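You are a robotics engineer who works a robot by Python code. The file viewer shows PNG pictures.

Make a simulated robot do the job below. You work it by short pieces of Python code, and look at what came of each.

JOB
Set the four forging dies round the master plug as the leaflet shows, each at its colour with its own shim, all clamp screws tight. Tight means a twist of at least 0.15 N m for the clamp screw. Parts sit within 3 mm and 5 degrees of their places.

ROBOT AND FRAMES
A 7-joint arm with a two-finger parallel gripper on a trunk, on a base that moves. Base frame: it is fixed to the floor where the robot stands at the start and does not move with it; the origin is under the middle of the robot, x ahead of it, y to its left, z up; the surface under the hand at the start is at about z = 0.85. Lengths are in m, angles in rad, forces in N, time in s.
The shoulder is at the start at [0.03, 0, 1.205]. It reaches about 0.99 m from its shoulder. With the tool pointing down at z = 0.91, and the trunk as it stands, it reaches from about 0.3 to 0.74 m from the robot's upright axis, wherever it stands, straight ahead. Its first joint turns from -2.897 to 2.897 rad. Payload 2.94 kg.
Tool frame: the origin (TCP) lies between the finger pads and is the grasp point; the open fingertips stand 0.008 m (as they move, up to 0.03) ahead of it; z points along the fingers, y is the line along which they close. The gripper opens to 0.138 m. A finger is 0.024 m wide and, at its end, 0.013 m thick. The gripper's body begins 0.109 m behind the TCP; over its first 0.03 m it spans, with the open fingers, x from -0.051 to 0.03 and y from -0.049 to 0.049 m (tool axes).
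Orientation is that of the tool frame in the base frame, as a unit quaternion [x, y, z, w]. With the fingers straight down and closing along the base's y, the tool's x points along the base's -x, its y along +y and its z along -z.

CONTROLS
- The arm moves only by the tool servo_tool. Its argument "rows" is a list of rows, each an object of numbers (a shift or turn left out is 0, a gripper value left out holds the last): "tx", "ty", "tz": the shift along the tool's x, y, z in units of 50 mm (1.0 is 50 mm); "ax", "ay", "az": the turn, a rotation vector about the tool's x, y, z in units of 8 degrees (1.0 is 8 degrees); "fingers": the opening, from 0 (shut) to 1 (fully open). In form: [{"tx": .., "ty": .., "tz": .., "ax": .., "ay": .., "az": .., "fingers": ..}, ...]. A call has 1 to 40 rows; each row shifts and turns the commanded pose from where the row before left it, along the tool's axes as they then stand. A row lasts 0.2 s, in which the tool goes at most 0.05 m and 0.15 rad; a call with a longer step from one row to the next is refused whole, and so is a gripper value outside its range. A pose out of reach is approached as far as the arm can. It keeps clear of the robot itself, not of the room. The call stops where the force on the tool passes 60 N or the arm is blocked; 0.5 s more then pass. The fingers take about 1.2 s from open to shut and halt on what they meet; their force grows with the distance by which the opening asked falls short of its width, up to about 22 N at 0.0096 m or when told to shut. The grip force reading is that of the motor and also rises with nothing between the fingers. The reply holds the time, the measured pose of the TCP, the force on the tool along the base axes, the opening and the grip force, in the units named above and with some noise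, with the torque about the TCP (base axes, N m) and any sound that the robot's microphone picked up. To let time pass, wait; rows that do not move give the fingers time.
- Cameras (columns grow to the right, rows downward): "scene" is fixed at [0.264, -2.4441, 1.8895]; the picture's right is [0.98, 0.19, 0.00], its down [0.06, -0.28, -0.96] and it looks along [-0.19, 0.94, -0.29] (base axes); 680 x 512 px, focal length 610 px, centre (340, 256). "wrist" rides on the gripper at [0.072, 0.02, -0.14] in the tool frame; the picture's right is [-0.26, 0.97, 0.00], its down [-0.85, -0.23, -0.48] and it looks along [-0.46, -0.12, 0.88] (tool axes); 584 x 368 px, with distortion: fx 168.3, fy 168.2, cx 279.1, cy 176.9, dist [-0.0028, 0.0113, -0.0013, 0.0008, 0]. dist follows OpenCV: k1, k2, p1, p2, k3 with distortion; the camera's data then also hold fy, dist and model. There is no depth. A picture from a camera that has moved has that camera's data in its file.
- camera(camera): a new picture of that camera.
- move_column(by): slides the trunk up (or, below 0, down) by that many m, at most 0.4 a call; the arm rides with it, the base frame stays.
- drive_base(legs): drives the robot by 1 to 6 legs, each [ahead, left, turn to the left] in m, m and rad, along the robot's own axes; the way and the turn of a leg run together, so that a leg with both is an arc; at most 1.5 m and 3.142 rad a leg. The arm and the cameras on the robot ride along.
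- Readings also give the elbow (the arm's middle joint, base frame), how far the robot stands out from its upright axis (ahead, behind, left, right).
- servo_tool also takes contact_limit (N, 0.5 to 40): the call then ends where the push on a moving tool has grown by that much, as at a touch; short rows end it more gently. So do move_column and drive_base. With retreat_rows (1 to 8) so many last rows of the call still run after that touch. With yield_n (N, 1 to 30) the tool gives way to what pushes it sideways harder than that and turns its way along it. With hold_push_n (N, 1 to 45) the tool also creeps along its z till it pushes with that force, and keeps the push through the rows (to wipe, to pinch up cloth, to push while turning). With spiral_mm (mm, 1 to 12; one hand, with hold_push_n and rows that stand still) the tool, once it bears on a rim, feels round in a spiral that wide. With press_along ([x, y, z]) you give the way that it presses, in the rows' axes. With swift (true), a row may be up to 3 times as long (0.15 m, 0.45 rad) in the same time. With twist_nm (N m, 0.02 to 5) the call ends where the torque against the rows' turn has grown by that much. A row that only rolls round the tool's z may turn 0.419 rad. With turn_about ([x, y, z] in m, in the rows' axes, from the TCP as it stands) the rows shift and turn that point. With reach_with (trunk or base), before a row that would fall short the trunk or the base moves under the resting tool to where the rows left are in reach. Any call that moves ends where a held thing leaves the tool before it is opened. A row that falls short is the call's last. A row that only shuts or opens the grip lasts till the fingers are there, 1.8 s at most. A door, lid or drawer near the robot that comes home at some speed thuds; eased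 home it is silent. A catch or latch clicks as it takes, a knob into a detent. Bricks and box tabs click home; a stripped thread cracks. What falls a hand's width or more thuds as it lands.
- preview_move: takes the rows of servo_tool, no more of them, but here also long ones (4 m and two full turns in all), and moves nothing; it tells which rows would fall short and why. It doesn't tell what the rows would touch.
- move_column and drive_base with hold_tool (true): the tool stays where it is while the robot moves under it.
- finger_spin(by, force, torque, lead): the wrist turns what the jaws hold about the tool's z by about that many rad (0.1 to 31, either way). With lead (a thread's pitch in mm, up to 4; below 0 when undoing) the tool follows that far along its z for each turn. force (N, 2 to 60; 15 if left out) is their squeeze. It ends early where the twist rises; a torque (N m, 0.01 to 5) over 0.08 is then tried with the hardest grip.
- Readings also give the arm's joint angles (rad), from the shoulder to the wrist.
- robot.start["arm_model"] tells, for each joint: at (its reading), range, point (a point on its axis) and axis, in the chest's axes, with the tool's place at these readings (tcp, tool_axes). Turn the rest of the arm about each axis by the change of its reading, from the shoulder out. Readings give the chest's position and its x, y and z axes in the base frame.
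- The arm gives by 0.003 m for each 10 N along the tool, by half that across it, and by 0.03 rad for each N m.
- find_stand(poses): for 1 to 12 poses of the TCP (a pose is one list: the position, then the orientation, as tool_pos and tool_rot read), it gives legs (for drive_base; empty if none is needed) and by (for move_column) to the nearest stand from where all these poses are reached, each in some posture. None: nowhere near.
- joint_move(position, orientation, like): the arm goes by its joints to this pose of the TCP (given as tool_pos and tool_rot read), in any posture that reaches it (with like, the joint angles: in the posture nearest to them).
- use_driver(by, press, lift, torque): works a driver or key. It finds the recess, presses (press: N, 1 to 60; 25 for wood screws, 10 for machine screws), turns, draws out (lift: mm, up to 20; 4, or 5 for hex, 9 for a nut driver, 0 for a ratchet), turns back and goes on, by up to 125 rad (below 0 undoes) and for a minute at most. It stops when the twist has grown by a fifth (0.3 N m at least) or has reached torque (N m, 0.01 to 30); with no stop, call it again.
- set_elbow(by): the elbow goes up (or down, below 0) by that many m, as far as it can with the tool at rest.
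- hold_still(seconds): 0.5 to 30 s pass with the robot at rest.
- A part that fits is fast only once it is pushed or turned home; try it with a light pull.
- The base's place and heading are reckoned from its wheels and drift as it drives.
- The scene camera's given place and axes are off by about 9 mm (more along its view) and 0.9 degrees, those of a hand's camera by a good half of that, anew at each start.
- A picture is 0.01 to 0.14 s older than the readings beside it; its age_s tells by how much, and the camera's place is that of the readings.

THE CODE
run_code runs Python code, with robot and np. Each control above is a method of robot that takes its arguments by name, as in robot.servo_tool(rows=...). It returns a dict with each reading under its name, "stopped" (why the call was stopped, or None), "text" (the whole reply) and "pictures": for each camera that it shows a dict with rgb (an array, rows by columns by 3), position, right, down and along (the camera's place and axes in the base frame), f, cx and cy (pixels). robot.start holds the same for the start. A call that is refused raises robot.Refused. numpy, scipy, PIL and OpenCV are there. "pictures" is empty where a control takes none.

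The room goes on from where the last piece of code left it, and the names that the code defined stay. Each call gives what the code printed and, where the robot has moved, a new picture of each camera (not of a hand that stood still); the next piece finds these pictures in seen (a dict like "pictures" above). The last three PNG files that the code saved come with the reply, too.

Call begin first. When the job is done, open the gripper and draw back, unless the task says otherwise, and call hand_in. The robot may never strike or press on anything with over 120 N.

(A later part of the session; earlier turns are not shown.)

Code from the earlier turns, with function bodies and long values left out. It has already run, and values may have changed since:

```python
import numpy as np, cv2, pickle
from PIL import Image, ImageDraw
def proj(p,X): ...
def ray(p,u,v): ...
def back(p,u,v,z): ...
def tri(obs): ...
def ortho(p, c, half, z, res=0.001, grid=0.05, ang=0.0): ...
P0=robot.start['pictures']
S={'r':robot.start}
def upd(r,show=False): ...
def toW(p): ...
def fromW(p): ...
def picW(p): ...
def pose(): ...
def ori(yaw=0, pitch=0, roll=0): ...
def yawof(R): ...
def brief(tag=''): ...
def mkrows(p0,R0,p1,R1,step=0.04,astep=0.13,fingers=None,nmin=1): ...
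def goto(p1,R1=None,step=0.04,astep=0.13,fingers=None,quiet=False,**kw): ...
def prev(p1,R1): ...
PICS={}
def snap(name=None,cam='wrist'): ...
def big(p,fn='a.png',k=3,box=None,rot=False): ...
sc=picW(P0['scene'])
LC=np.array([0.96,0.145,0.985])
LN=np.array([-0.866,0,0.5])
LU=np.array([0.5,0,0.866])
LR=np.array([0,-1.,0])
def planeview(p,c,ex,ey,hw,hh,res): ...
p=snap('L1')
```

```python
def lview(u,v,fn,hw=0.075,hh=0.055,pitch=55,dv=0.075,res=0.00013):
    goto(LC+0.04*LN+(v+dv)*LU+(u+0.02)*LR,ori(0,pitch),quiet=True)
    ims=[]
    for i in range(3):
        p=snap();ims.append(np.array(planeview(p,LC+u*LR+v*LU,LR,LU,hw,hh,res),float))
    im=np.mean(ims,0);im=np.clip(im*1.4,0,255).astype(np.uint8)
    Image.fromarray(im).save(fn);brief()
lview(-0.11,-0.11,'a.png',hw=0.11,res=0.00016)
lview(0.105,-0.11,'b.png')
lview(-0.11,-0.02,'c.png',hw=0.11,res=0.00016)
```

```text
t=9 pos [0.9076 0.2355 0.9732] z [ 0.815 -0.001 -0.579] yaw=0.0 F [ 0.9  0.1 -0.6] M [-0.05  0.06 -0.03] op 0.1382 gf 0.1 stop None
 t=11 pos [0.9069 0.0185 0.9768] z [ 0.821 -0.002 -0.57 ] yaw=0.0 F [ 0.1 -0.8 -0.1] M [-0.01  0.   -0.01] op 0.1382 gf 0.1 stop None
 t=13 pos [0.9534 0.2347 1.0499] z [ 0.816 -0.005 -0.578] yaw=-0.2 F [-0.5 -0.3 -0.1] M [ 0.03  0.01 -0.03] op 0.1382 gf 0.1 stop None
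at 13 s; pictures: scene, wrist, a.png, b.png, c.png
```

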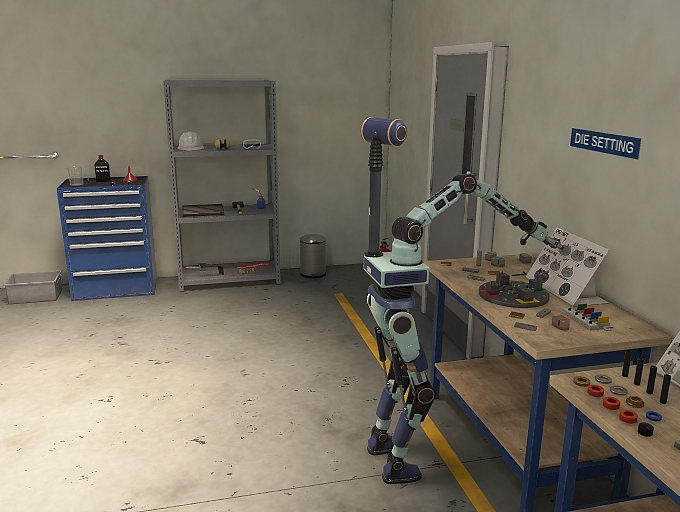

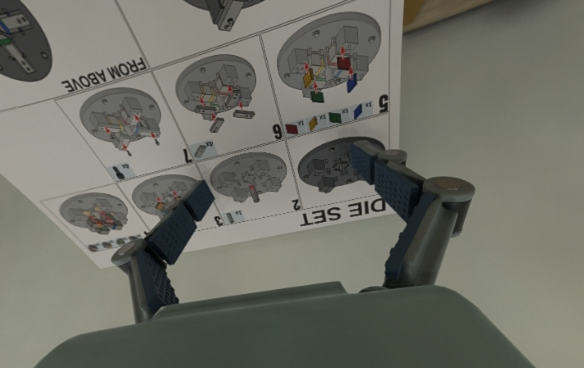

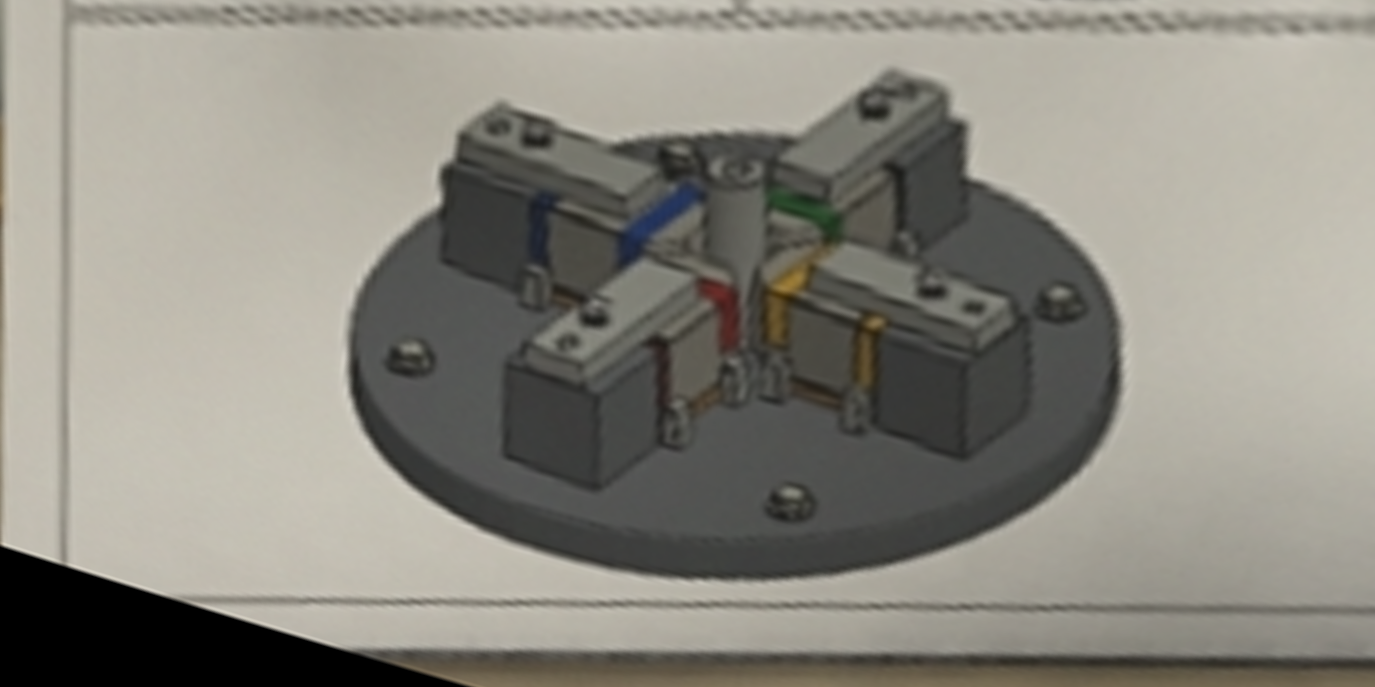

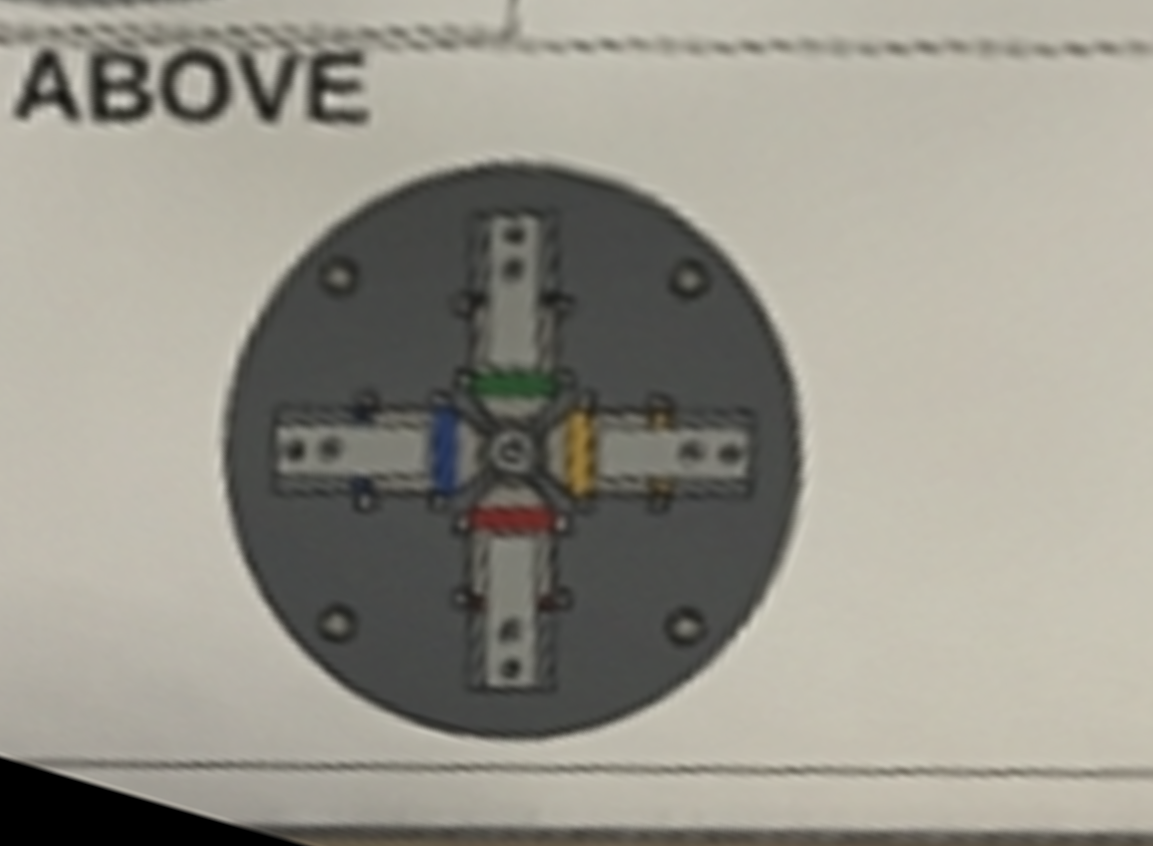

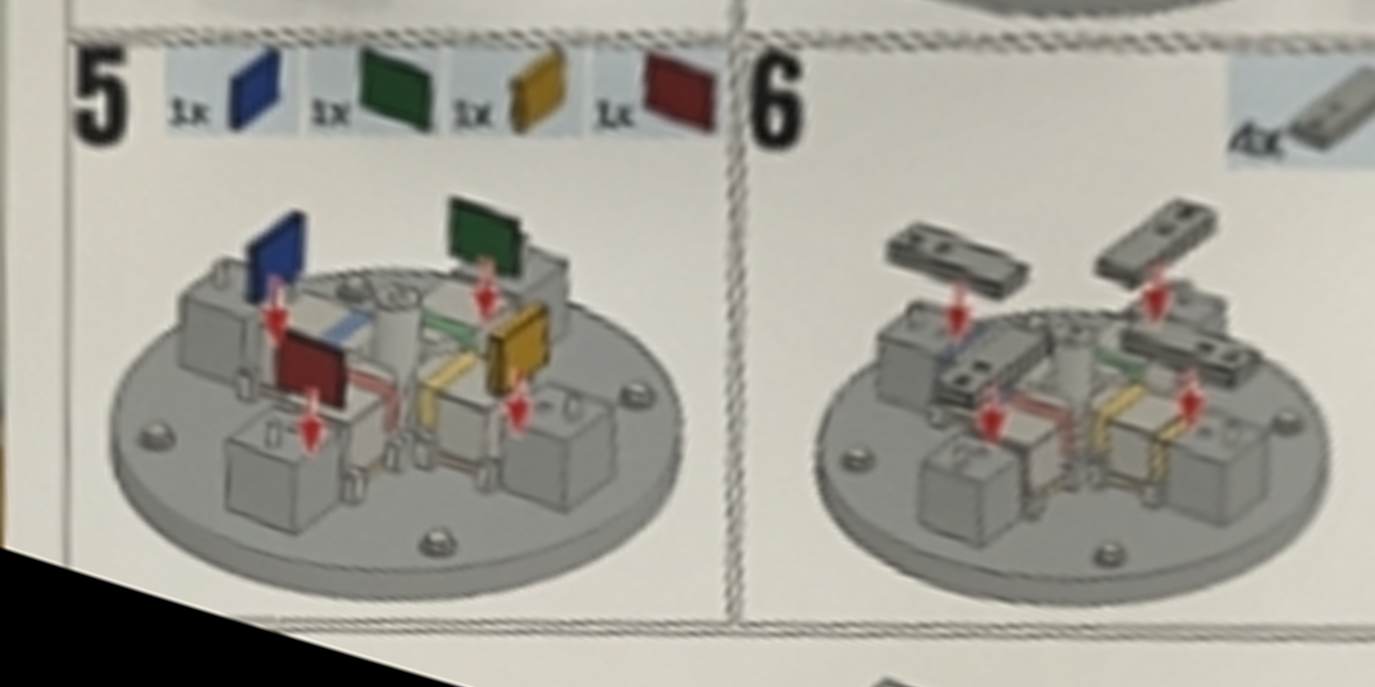

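```python
lview(-0.11,0.072,'a.png',hw=0.11,res=0.00016)
lview(0.11,0.072,'b.png',hw=0.11,res=0.00016)
lview(0.054,-0.02,'c.png')
```

```text
t=14 pos [0.9999 0.2364 1.133 ] z [ 0.813 -0.001 -0.582] yaw=-0.3 F [-0.2  0.2 -1. ] M [0.02 0.04 0.  ] op 0.1382 gf 0.1 stop None
 t=16 pos [1.0006 0.014  1.1336] z [ 0.826 -0.001 -0.564] yaw=0.0 F [-0.2  0.9 -0.6] M [-0.02 -0.   -0.02] op 0.1382 gf 0.0 stop None
 t=17 pos [0.9517 0.0695 1.0543] z [ 0.822  0.002 -0.569] yaw=0.1 F [ 0.  -0.6  0.1] M [ 0.01 -0.02  0.  ] op 0.1382 gf 0.0 stop None
at 17 s; pictures: scene, wrist, a.png, b.png, c.png
```

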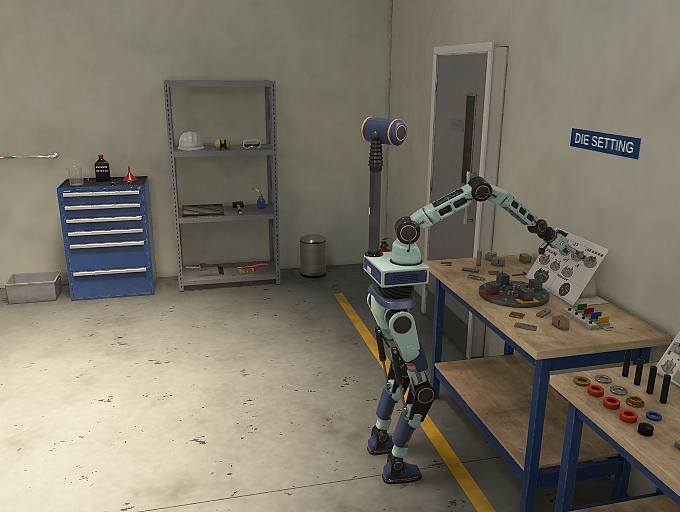

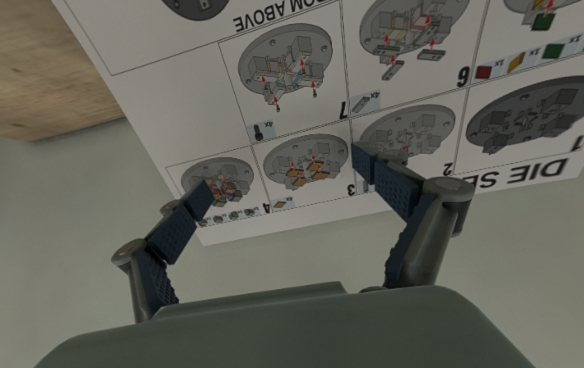

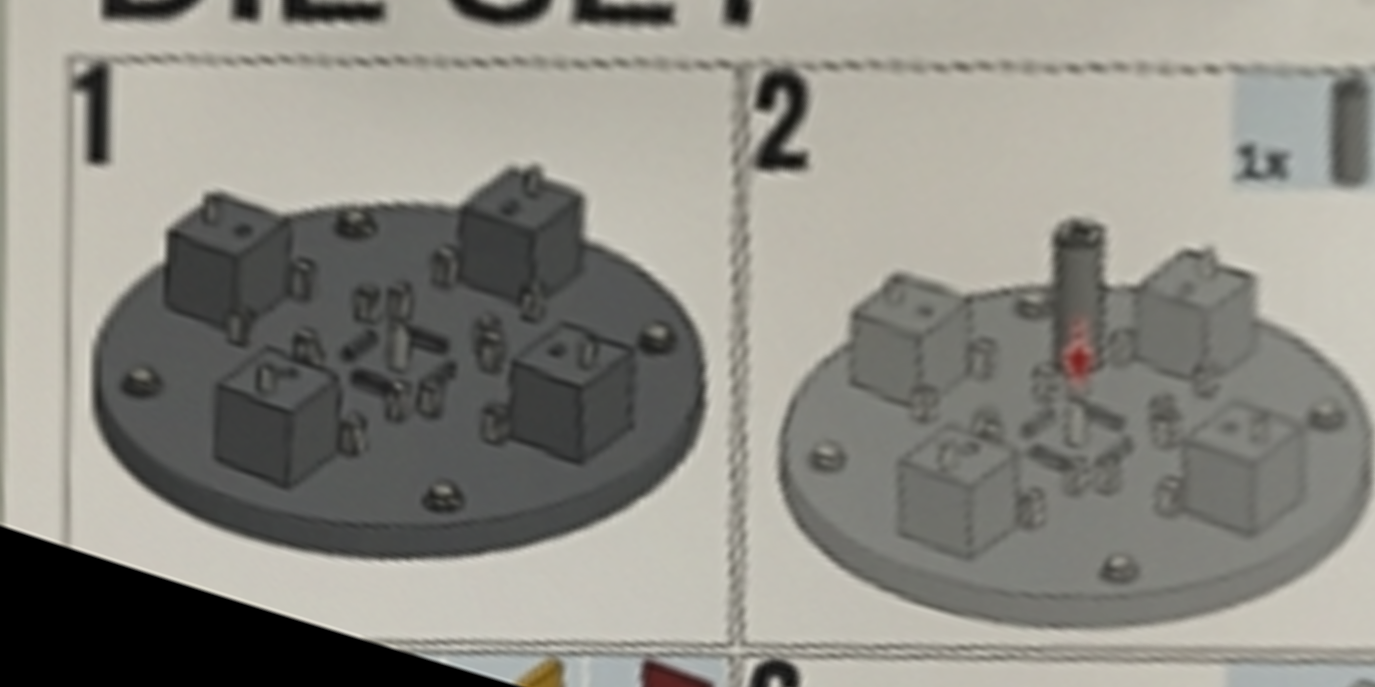

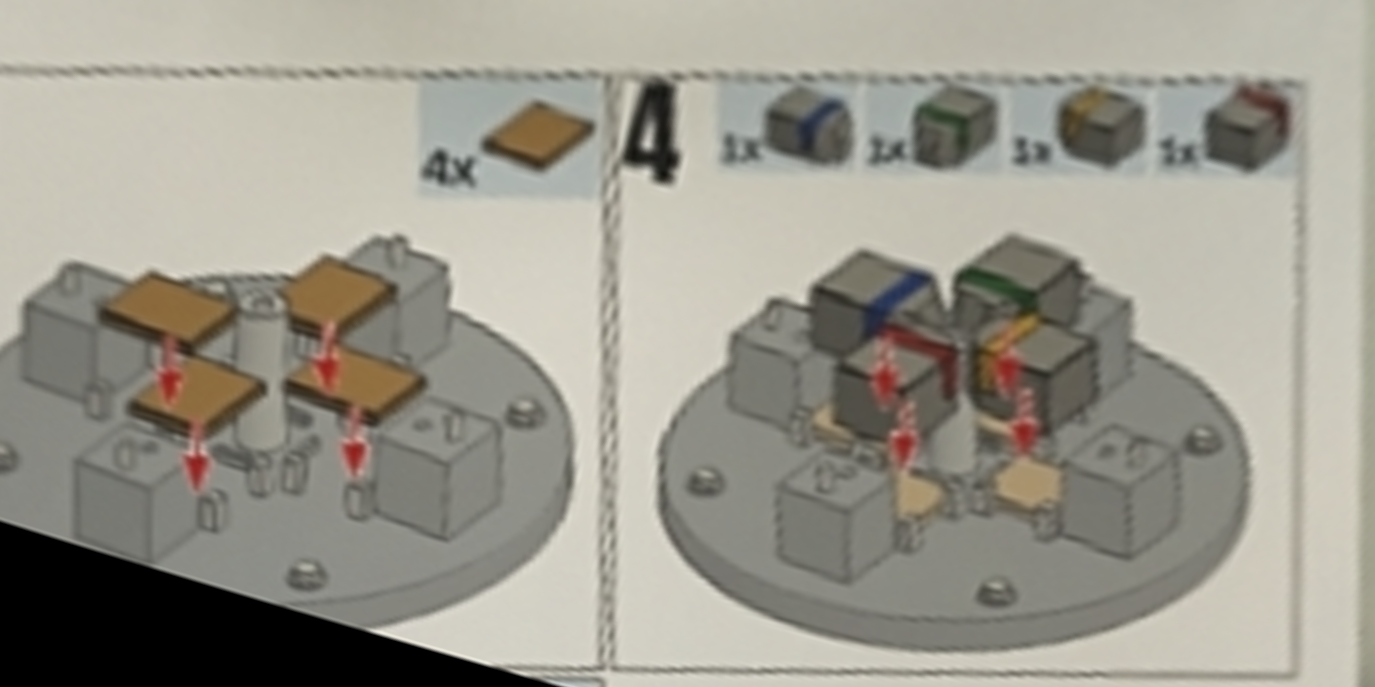

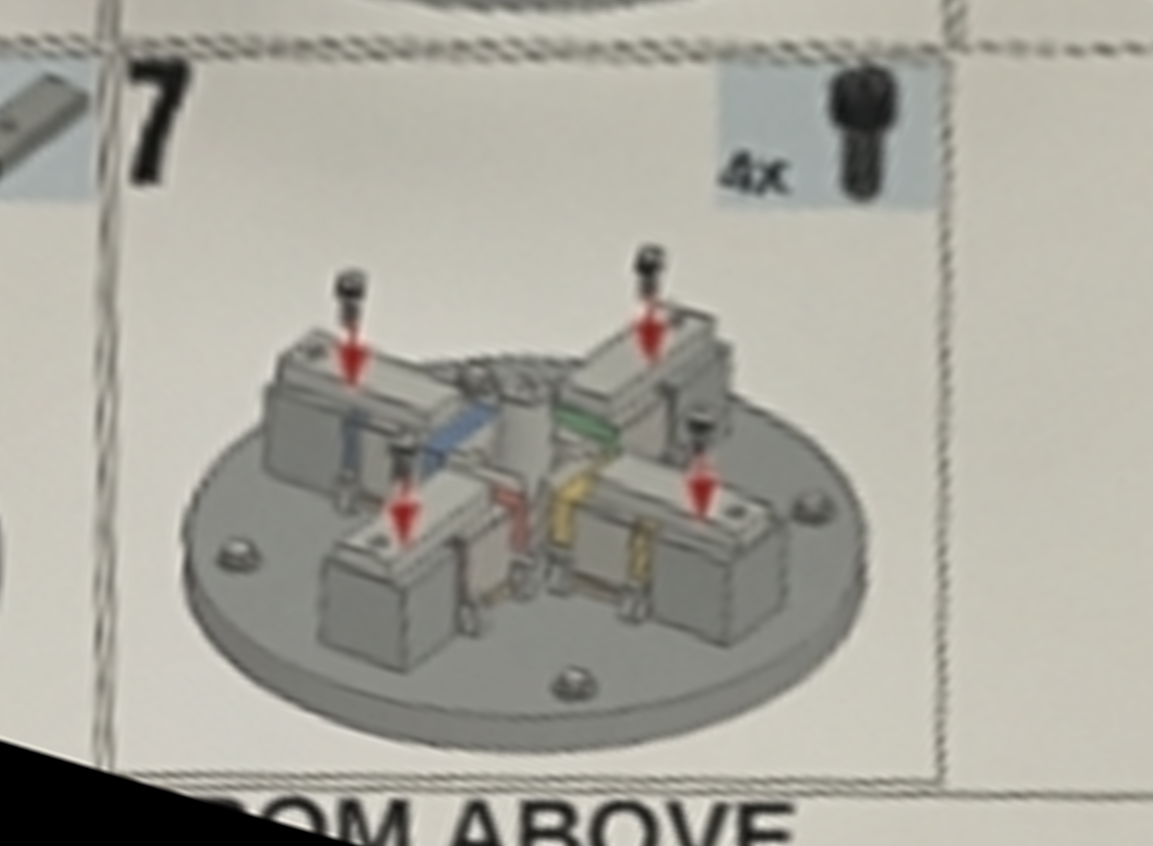

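```python
goto([0.80,0.13,1.12],ori(0,30),quiet=True)
goto([0.68,0.13,1.05],ori(0,0))
p=snap('c0');print(S['r']['text'])
big(p,'a.png',3)
```

```text
goto t=20 pos [0.6777 0.1287 1.0511] z [ 0.005 -0.003 -1.   ] yaw=0.1 F [-1.   0.2  0.2] M [ 0.02 -0.08  0.01] op 0.1382 gf 0.0 stop None
time_s: 19.8
tool_pos: [0.5514, 0.4145, 1.0511]
tool_rot: [-0.227, 0.974, -0.001, 0.003]
contact_force: [-1.0, -0.3, 0.2]
moment: [0.05, -0.06, 0.01]
opening: 0.1382
grip_force: 0.0
joint angles: [0.346, 0.648, 0.428, 1.52, -0.304, 1.033, 0.173]
elbow: [0.2863, 0.2367, 1.4711]
joints allow a turn about the tool's z of: [3.665, -3.665]
trunk travel left (down, up): [-0.425, 0.029]
robot x, y, heading: [0.0208, 0.1818, 0.465]
stands out: [0.63, 0.283, 0.286, 0.283]
chest position: [0.0201, 0.1792, 1.2038]
chest axes: [[0.8923, 0.4515, 0.0002], [-0.4515, 0.8923, 0.0003], [0.0, -0.0004, 1.0]]
at 20 s; pictures: scene, wrist, a.png
```

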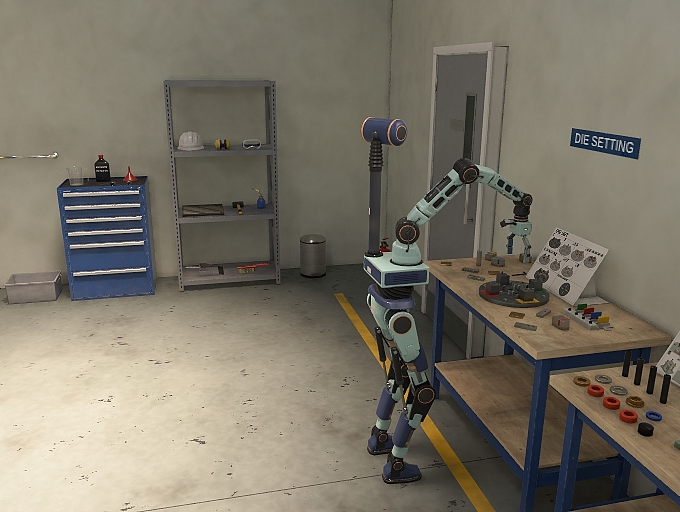

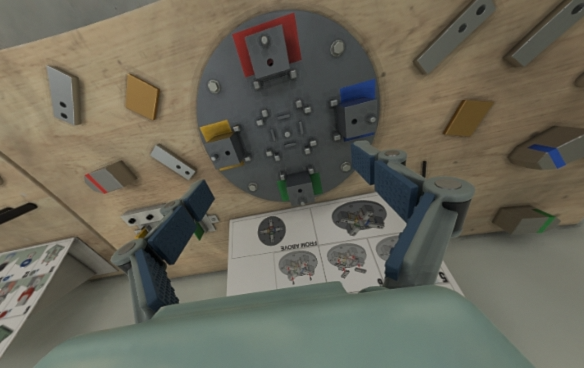

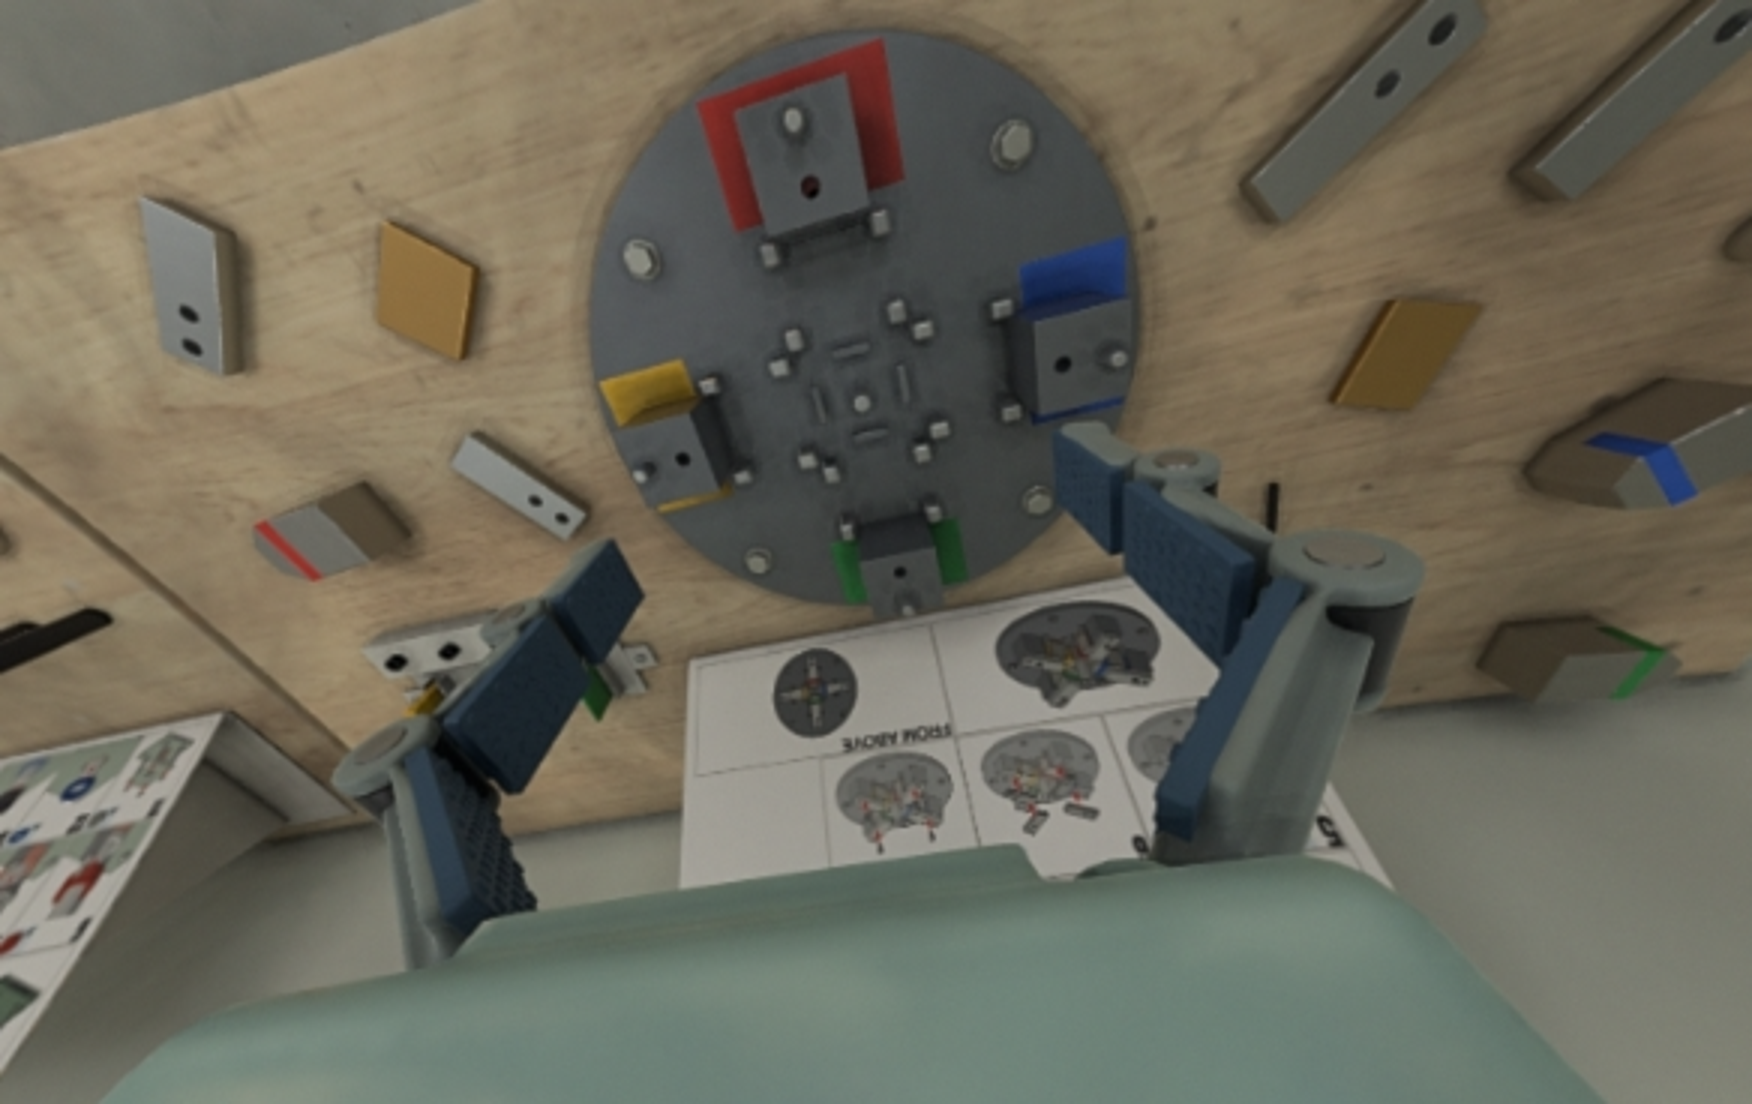

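```python
def still(name=None,n=2,wait=0.5):
    if wait: upd(robot.hold_still(seconds=wait))
    ps=[snap() for i in range(n)]
    q=dict(ps[-1]);q['rgb']=np.round(np.mean([x['rgb'] for x in ps],0)).astype(np.uint8)
    q['all']=[{k:v for k,v in x.items() if k!='rgb'} for x in ps]
    if name:PICS[name]=q
    return q
C=np.array([0.69,0.13,0.87])
def viewpose(tgt,yaw,dist,pitch=0,roll=0):
    R=ori(yaw,pitch,roll)
    cam=np.array([0.072,0.02,-0.14]); d=np.array([-0.2,-0.07,0.98]); d/=np.linalg.norm(d)
    return tgt-R.apply(cam+d*dist),R
views=[(0,0.26,0,0),(45,0.26,0,0),(90,0.26,0,0),(135,0.26,0,0),(90,0.3,15,15),(0,0.3,20,0),(0,0.28,0,20),(0,0.28,0,-20),(-45,0.26,0,0),(-90,0.26,0,0),(-135,0.27,10,0),(-90,0.3,15,-15),(-30,0.36,0,0)]
for i,(y,d,pt,rl) in enumerate(views):
    P,R=viewpose(C,y,d,pt,rl)
    assert P[2]>0.985,(i,P)
    goto(P,R,quiet=True);q=still('k%d'%i)
    pp,RR=pose()
    print(i,P,pp-P,np.degrees((R.inv()*RR).as_rotvec()),S['r']['joint angles'])
    for x in q['all']:
        print('    ',x['tool'][1].inv().apply(x['position']-x['tool'][0]),x['tool'][1].inv().apply(x['along']),x['position'],x['along'])
```

```text
Traceback (most recent call last):
  File "code11", line 17, in <module>
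    assert P[2]>0.985,(i,P)
           ^^^^^^^^^^
AssertionError: (0, array([0.7101, 0.1282, 0.9841]))
at 20 s; pictures: none, as the robot has not moved
```

```python
for i,(y,d,pt,rl) in enumerate(views):
    P,R=viewpose(C,y,d+0.01,pt,rl)
    if P[2]<0.99:P[2]=0.99
    goto(P,R,quiet=True);q=still('k%d'%i)
    pp,RR=pose()
    print(i,P,pp-P,np.degrees((R.inv()*RR).as_rotvec()),S['r']['joint angles'])
    for x in q['all']:
        print('    ',x['tool'][1].inv().apply(x['position']-x['tool'][0]),x['tool'][1].inv().apply(x['along']),x['position'],x['along'])
```

```text
0 [0.7081 0.1289 0.9939] [ 0.0024 -0.0005 -0.0003] [ 0.2829  0.3011 -0.0541] [0.295, 0.813, 0.387, 1.398, -0.337, 1.0, 0.178]
     [ 0.0732  0.0184 -0.1402] [-0.4604 -0.1214  0.8793] [0.6381 0.1474 1.1341] [ 0.4559 -0.1253 -0.8811]
     [ 0.0732  0.0184 -0.1402] [-0.4604 -0.1214  0.8793] [0.6381 0.1474 1.1341] [ 0.4559 -0.1253 -0.8811]
1 [0.7036 0.142  0.9939] [ 0.0001  0.0007 -0.0017] [ 0.      0.     -0.0111] [0.377, 0.829, 0.548, 1.44, -0.471, 1.005, -0.492]
     [ 0.0736  0.02   -0.1402] [-0.4591 -0.1258  0.8794] [0.6376 0.1048 1.1324] [ 0.4135  0.2357 -0.8794]
     [ 0.0736  0.02   -0.1402] [-0.4591 -0.1258  0.8794] [0.6376 0.1048 1.1324] [ 0.4135  0.2357 -0.8794]
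2 [0.6911 0.1481 0.9939] [-0.0011 -0.0006 -0.0013] [ 0.0973 -0.0606 -0.0602] [0.489, 0.855, 0.73, 1.499, -0.627, 1.028, -1.161]
     [ 0.0727  0.02   -0.1412] [-0.4603 -0.1262  0.8787] [0.6699 0.0747 1.1337] [ 0.1273  0.4614 -0.878 ]
     [ 0.0727  0.02   -0.1412] [-0.4603 -0.1262  0.8787] [0.6699 0.0747 1.1337] [ 0.1273  0.4614 -0.878 ]
3 [0.678  0.1436 0.9939] [ 0.0021 -0.0004  0.0015] [ 0.0569 -0.358   0.0711] [0.604, 0.902, 0.902, 1.541, -0.764, 1.086, -1.859]
     [ 0.0725  0.02   -0.1421] [-0.4579 -0.1246  0.8802] [0.7176 0.077  1.137 ] [-0.2384  0.4167 -0.8772]
     [ 0.0725  0.02   -0.1421] [-0.4579 -0.1246  0.8802] [0.7176 0.077  1.137 ] [-0.2384  0.4167 -0.8772]
4 [0.6462 0.0992 1.0243] [-0.0005  0.0011 -0.0001] [ 0.0566 -0.0361 -0.2992] [1.005, 0.7, 0.962, 1.901, -0.442, 0.613, -1.422]
     [ 0.0726  0.0204 -0.1418] [-0.4592 -0.1258  0.8794] [ 0.5896 -0.0042  1.1326] [ 0.3475  0.6562 -0.6699]
     [ 0.0726  0.0204 -0.1418] [-0.4592 -0.1258  0.8794] [ 0.5896 -0.0042  1.1326] [ 0.3475  0.6562 -0.6699]
5 [0.6438 0.1316 1.0266] [ 0.0004 -0.0008  0.0005] [ 0.2337 -0.1844  0.1886] [0.251, 0.394, 0.225, 2.04, -0.204, 0.37, 0.133]
     [ 0.0735  0.0196 -0.1404] [-0.4597 -0.1233  0.8795] [0.5268 0.1513 1.1335] [ 0.7344 -0.1284 -0.6665]
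     [ 0.0735  0.0196 -0.1404] [-0.4597 -0.1233  0.8795] [0.5268 0.1513 1.1335] [ 0.7344 -0.1284 -0.6665]
6 [0.7042 0.0812 1.0049] [0.0002 0.0004 0.0012] [-0.0578  0.296   0.0552] [0.555, 0.874, 0.447, 1.321, 0.005, 1.086, -0.232]
     [ 0.0737  0.0186 -0.1399] [-0.4602 -0.1223  0.8794] [0.6314 0.0509 1.1443] [ 0.4555  0.1871 -0.8704]
     [ 0.0737  0.0186 -0.1399] [-0.4602 -0.1223  0.8794] [0.6314 0.0509 1.1443] [ 0.4555  0.1871 -0.8704]
7 [0.7042 0.1793 1.0047] [-0.0005  0.0017 -0.0009] [-0.0926 -0.1876  0.1757] [-0.136, 0.799, 0.093, 1.382, -0.464, 1.084, 0.463]
     [ 0.0728  0.0176 -0.1392] [-0.4592 -0.1238  0.8796] [0.6304 0.2451 1.1284] [ 0.4617 -0.4167 -0.783 ]
     [ 0.0728  0.0176 -0.1392] [-0.4592 -0.1238  0.8796] [0.6304 0.2451 1.1284] [ 0.4617 -0.4167 -0.783 ]
8 [0.702  0.1164 0.9939] [-0.0003 -0.0014 -0.0001] [-0.1318 -0.0944  0.0711] [0.129, 0.754, 0.079, 1.447, -0.068, 0.941, 0.766]
     [ 0.0708  0.0189 -0.1414] [-0.46   -0.1258  0.8791] [0.6647 0.1784 1.1351] [ 0.2382 -0.4141 -0.8786]
     [ 0.0708  0.0189 -0.1414] [-0.46   -0.1258  0.8791] [0.6647 0.1784 1.1351] [ 0.2382 -0.4141 -0.8786]
9 [0.6889 0.1119 0.9939] [ 0.0003 -0.0018 -0.0014] [ 0.      0.     -0.3757] [0.028, 0.728, -0.086, 1.499, 0.072, 0.918, 1.443]
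     [ 0.0726  0.0183 -0.1421] [-0.459  -0.1258  0.8795] [0.707  0.1828 1.1346] [-0.1228 -0.4598 -0.8795]
     [ 0.0726  0.0183 -0.1421] [-0.459  -0.1258  0.8795] [0.707  0.1828 1.1346] [-0.1228 -0.4598 -0.8795]
10 [0.6552 0.1189 0.9996] [0.0013 0.0004 0.0016] [ 0.0736 -0.0966  0.2945] [-0.134, 0.553, -0.271, 1.831, 0.265, 0.616, 2.084]
     [ 0.0712  0.0189 -0.1407] [-0.4597 -0.1249  0.8793] [0.6953 0.1561 1.1508] [-0.2576 -0.2348 -0.9373]
     [ 0.0712  0.0189 -0.1407] [-0.4597 -0.1249  0.8793] [0.6953 0.1561 1.1508] [-0.2576 -0.2348 -0.9373]
11 [0.6494 0.161  1.0251] [0.0004 0.0016 0.0001] [ 0.1939  0.0537 -0.1613] [-0.461, 0.497, -0.368, 1.915, -0.232, 0.552, 1.883]
     [ 0.0726  0.0193 -0.1397] [-0.4598 -0.1243  0.8793] [0.6325 0.269  1.1417] [ 0.1059 -0.672  -0.733 ]
     [ 0.0726  0.0193 -0.1397] [-0.4598 -0.1243  0.8793] [0.6325 0.269  1.1417] [ 0.1059 -0.672  -0.733 ]
12 [0.6914 0.136  1.0916] [-0.0021 -0.0015 -0.0003] [ 0.1069 -0.233   0.0827] [0.117, 0.6, 0.112, 1.422, -0.073, 1.121, 0.545]
     [ 0.0727  0.0197 -0.1407] [-0.4579 -0.1232  0.8805] [0.6359 0.1884 1.2317] [ 0.3367 -0.3393 -0.8784]
     [ 0.0727  0.0197 -0.1407] [-0.4579 -0.1232  0.8805] [0.6359 0.1884 1.2317] [ 0.3367 -0.3393 -0.8784]
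at 50 s; pictures: scene, wrist
```

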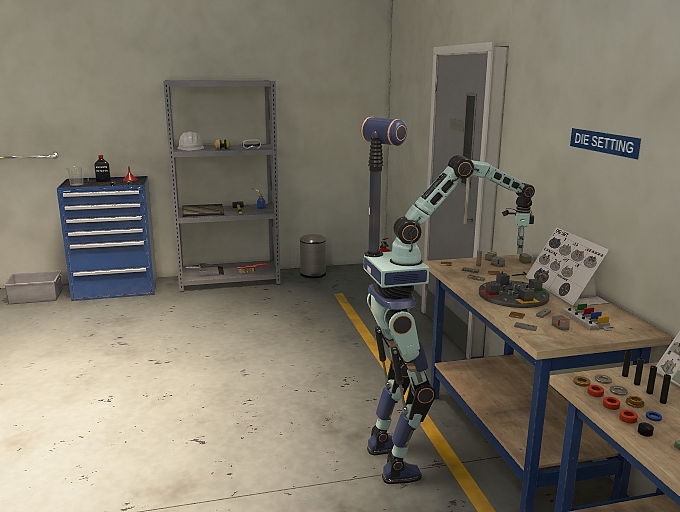

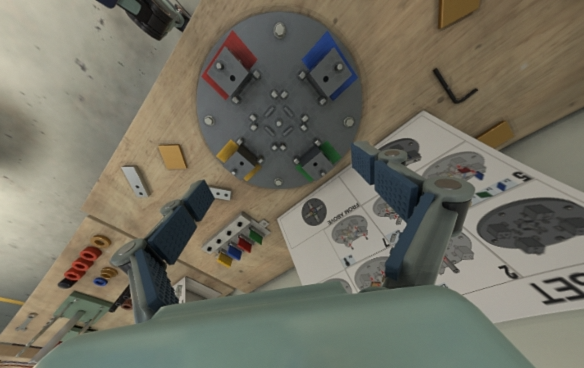

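```python
for i in range(6):
    upd(robot.hold_still(seconds=0.5));r0=S['r'];r=robot.camera(camera='wrist');p=r['pictures']['wrist']
    print(r0['tool_pos'],r0['tool_rot'],r0['joint angles'],r0['chest position'],p['position'],p['along'],p['right'])
print(r['text'])
a=snap()['rgb'].astype(float);b=snap()['rgb'].astype(float);print(np.std(a-b))
def sheet(ims,fn,cols=3):
    w=max(i.width for i in ims);h=max(i.height for i in ims);rows=(len(ims)+cols-1)//cols
    o=Image.new('RGB',(w*cols,h*rows))
    for k,i in enumerate(ims):o.paste(i,((k%cols)*w,(k//cols)*h))
    o.save(fn)
sheet([Image.fromarray(PICS['k%d'%i]['rgb']) for i in range(12)],'a.png')
```

```text
[0.5592, 0.4248, 1.0913] [0.034, 0.999, 0.0, 0.002] [0.117, 0.599, 0.112, 1.422, -0.073, 1.121, 0.546] [0.0222, 0.1804, 1.2052] [0.4874 0.4497 1.2317] [ 0.452  -0.156  -0.8783] [0.3264 0.9453 0.0001]
[0.5592, 0.4248, 1.0913] [0.034, 0.999, 0.0, 0.002] [0.117, 0.599, 0.112, 1.422, -0.073, 1.121, 0.546] [0.0222, 0.1804, 1.2052] [0.4874 0.4497 1.2317] [ 0.452  -0.156  -0.8783] [0.3265 0.9452 0.0001]
[0.5592, 0.4248, 1.0913] [0.034, 0.999, 0.0, 0.002] [0.117, 0.599, 0.112, 1.422, -0.073, 1.121, 0.546] [0.0222, 0.1804, 1.2052] [0.4875 0.4497 1.2317] [ 0.452  -0.156  -0.8783] [0.3265 0.9452 0.0001]
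[0.5592, 0.4248, 1.0913] [0.034, 0.999, 0.0, 0.002] [0.117, 0.599, 0.112, 1.422, -0.073, 1.121, 0.546] [0.0222, 0.1804, 1.2052] [0.4874 0.4497 1.2317] [ 0.452  -0.156  -0.8783] [0.3264 0.9452 0.0001]
[0.5592, 0.4248, 1.0913] [0.034, 0.999, 0.0, 0.002] [0.117, 0.599, 0.112, 1.422, -0.073, 1.121, 0.546] [0.0222, 0.1804, 1.2052] [0.4874 0.4497 1.2317] [ 0.452  -0.156  -0.8783] [0.3264 0.9452 0.0001]
[0.5592, 0.4248, 1.0913] [0.034, 0.999, 0.0, 0.002] [0.117, 0.599, 0.112, 1.422, -0.073, 1.121, 0.546] [0.0222, 0.1804, 1.2052] [0.4874 0.4497 1.2317] [ 0.452  -0.156  -0.8783] [0.3264 0.9452 0.0001]
taken
2.122444781049837
at 53 s; pictures: scene, wrist, a.png
```

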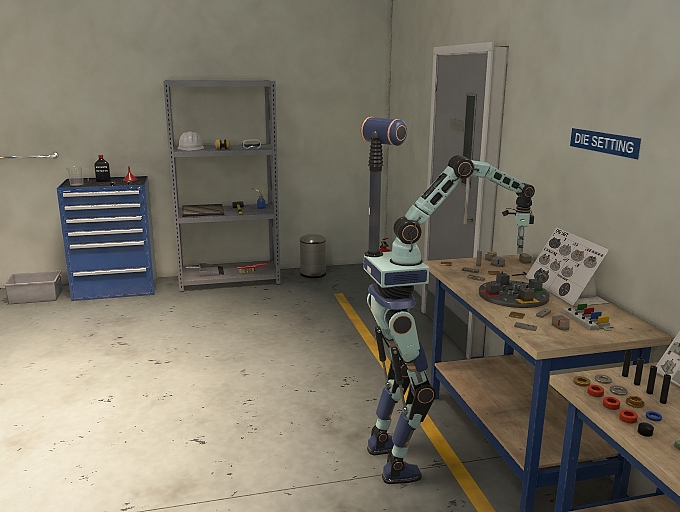

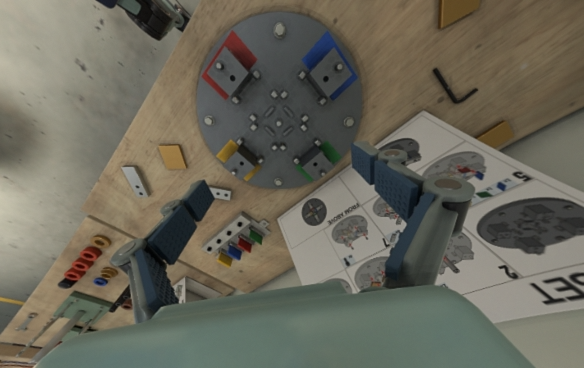

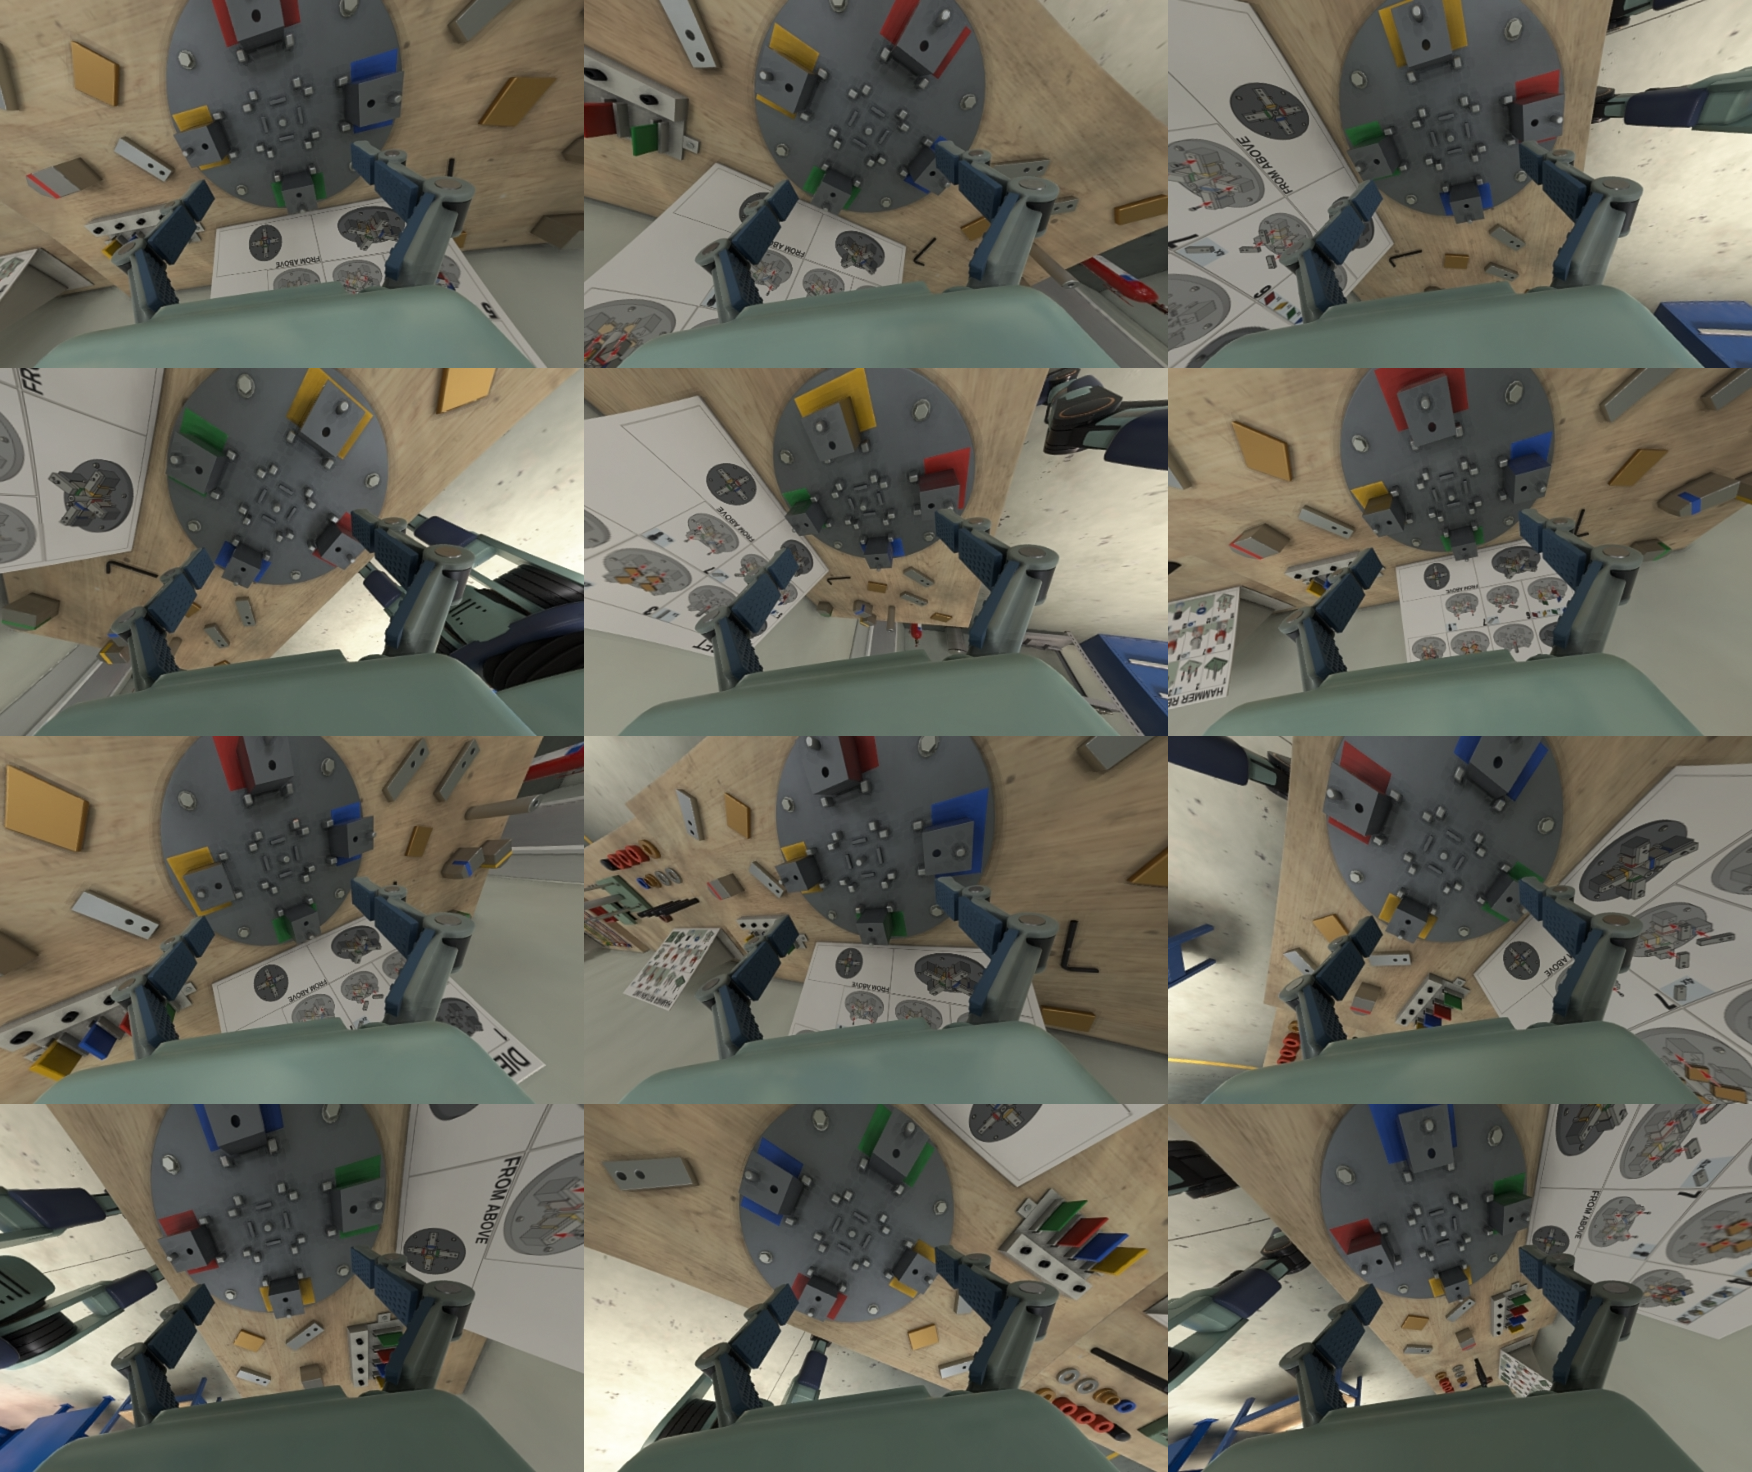

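```python
def cell(i,u,v): return (PICS['k%d'%i],u-(i%3)*584,v-(i//3)*368)
print('red hole',tri([cell(0,259,13),cell(1,926,45),cell(3,333,550),cell(7,825,772),cell(9,191,1242)]))
print('blue hole',tri([cell(0,371,102),cell(2,1466,203),cell(7,936,853),cell(9,235,1121)]))
print('pin',tri([cell(0,282,123),cell(2,1451,121),cell(7,861,862),cell(9,282,1227)]))
ims=[ortho(PICS['k%d'%i],(0.69,0.13),0.17,0.89,res=0.0004,grid=0.05) for i in (0,2,9,12)]
sheet(ims,'a.png',2)
```

```text
red hole (array([0.577 , 0.1461, 0.9172]), [array([3. , 3.6]), array([1.5, 4.6]), array([4. , 0.3]), array([ 6. , -0.1]), array([1. , 6.5])])
blue hole (array([0.6824, 0.246 , 0.9169]), [array([-0.9,  0.7]), array([1.7, 1.4]), array([ 1.8, -0.6]), array([3.4, 4.1])])
pin (array([0.6884, 0.1298, 0.8548]), [array([-4.8,  1. ]), array([-5.5,  5. ]), array([ 2.3, -1.1]), array([-5.5,  2.1])])
at 53 s; pictures: a.png
```

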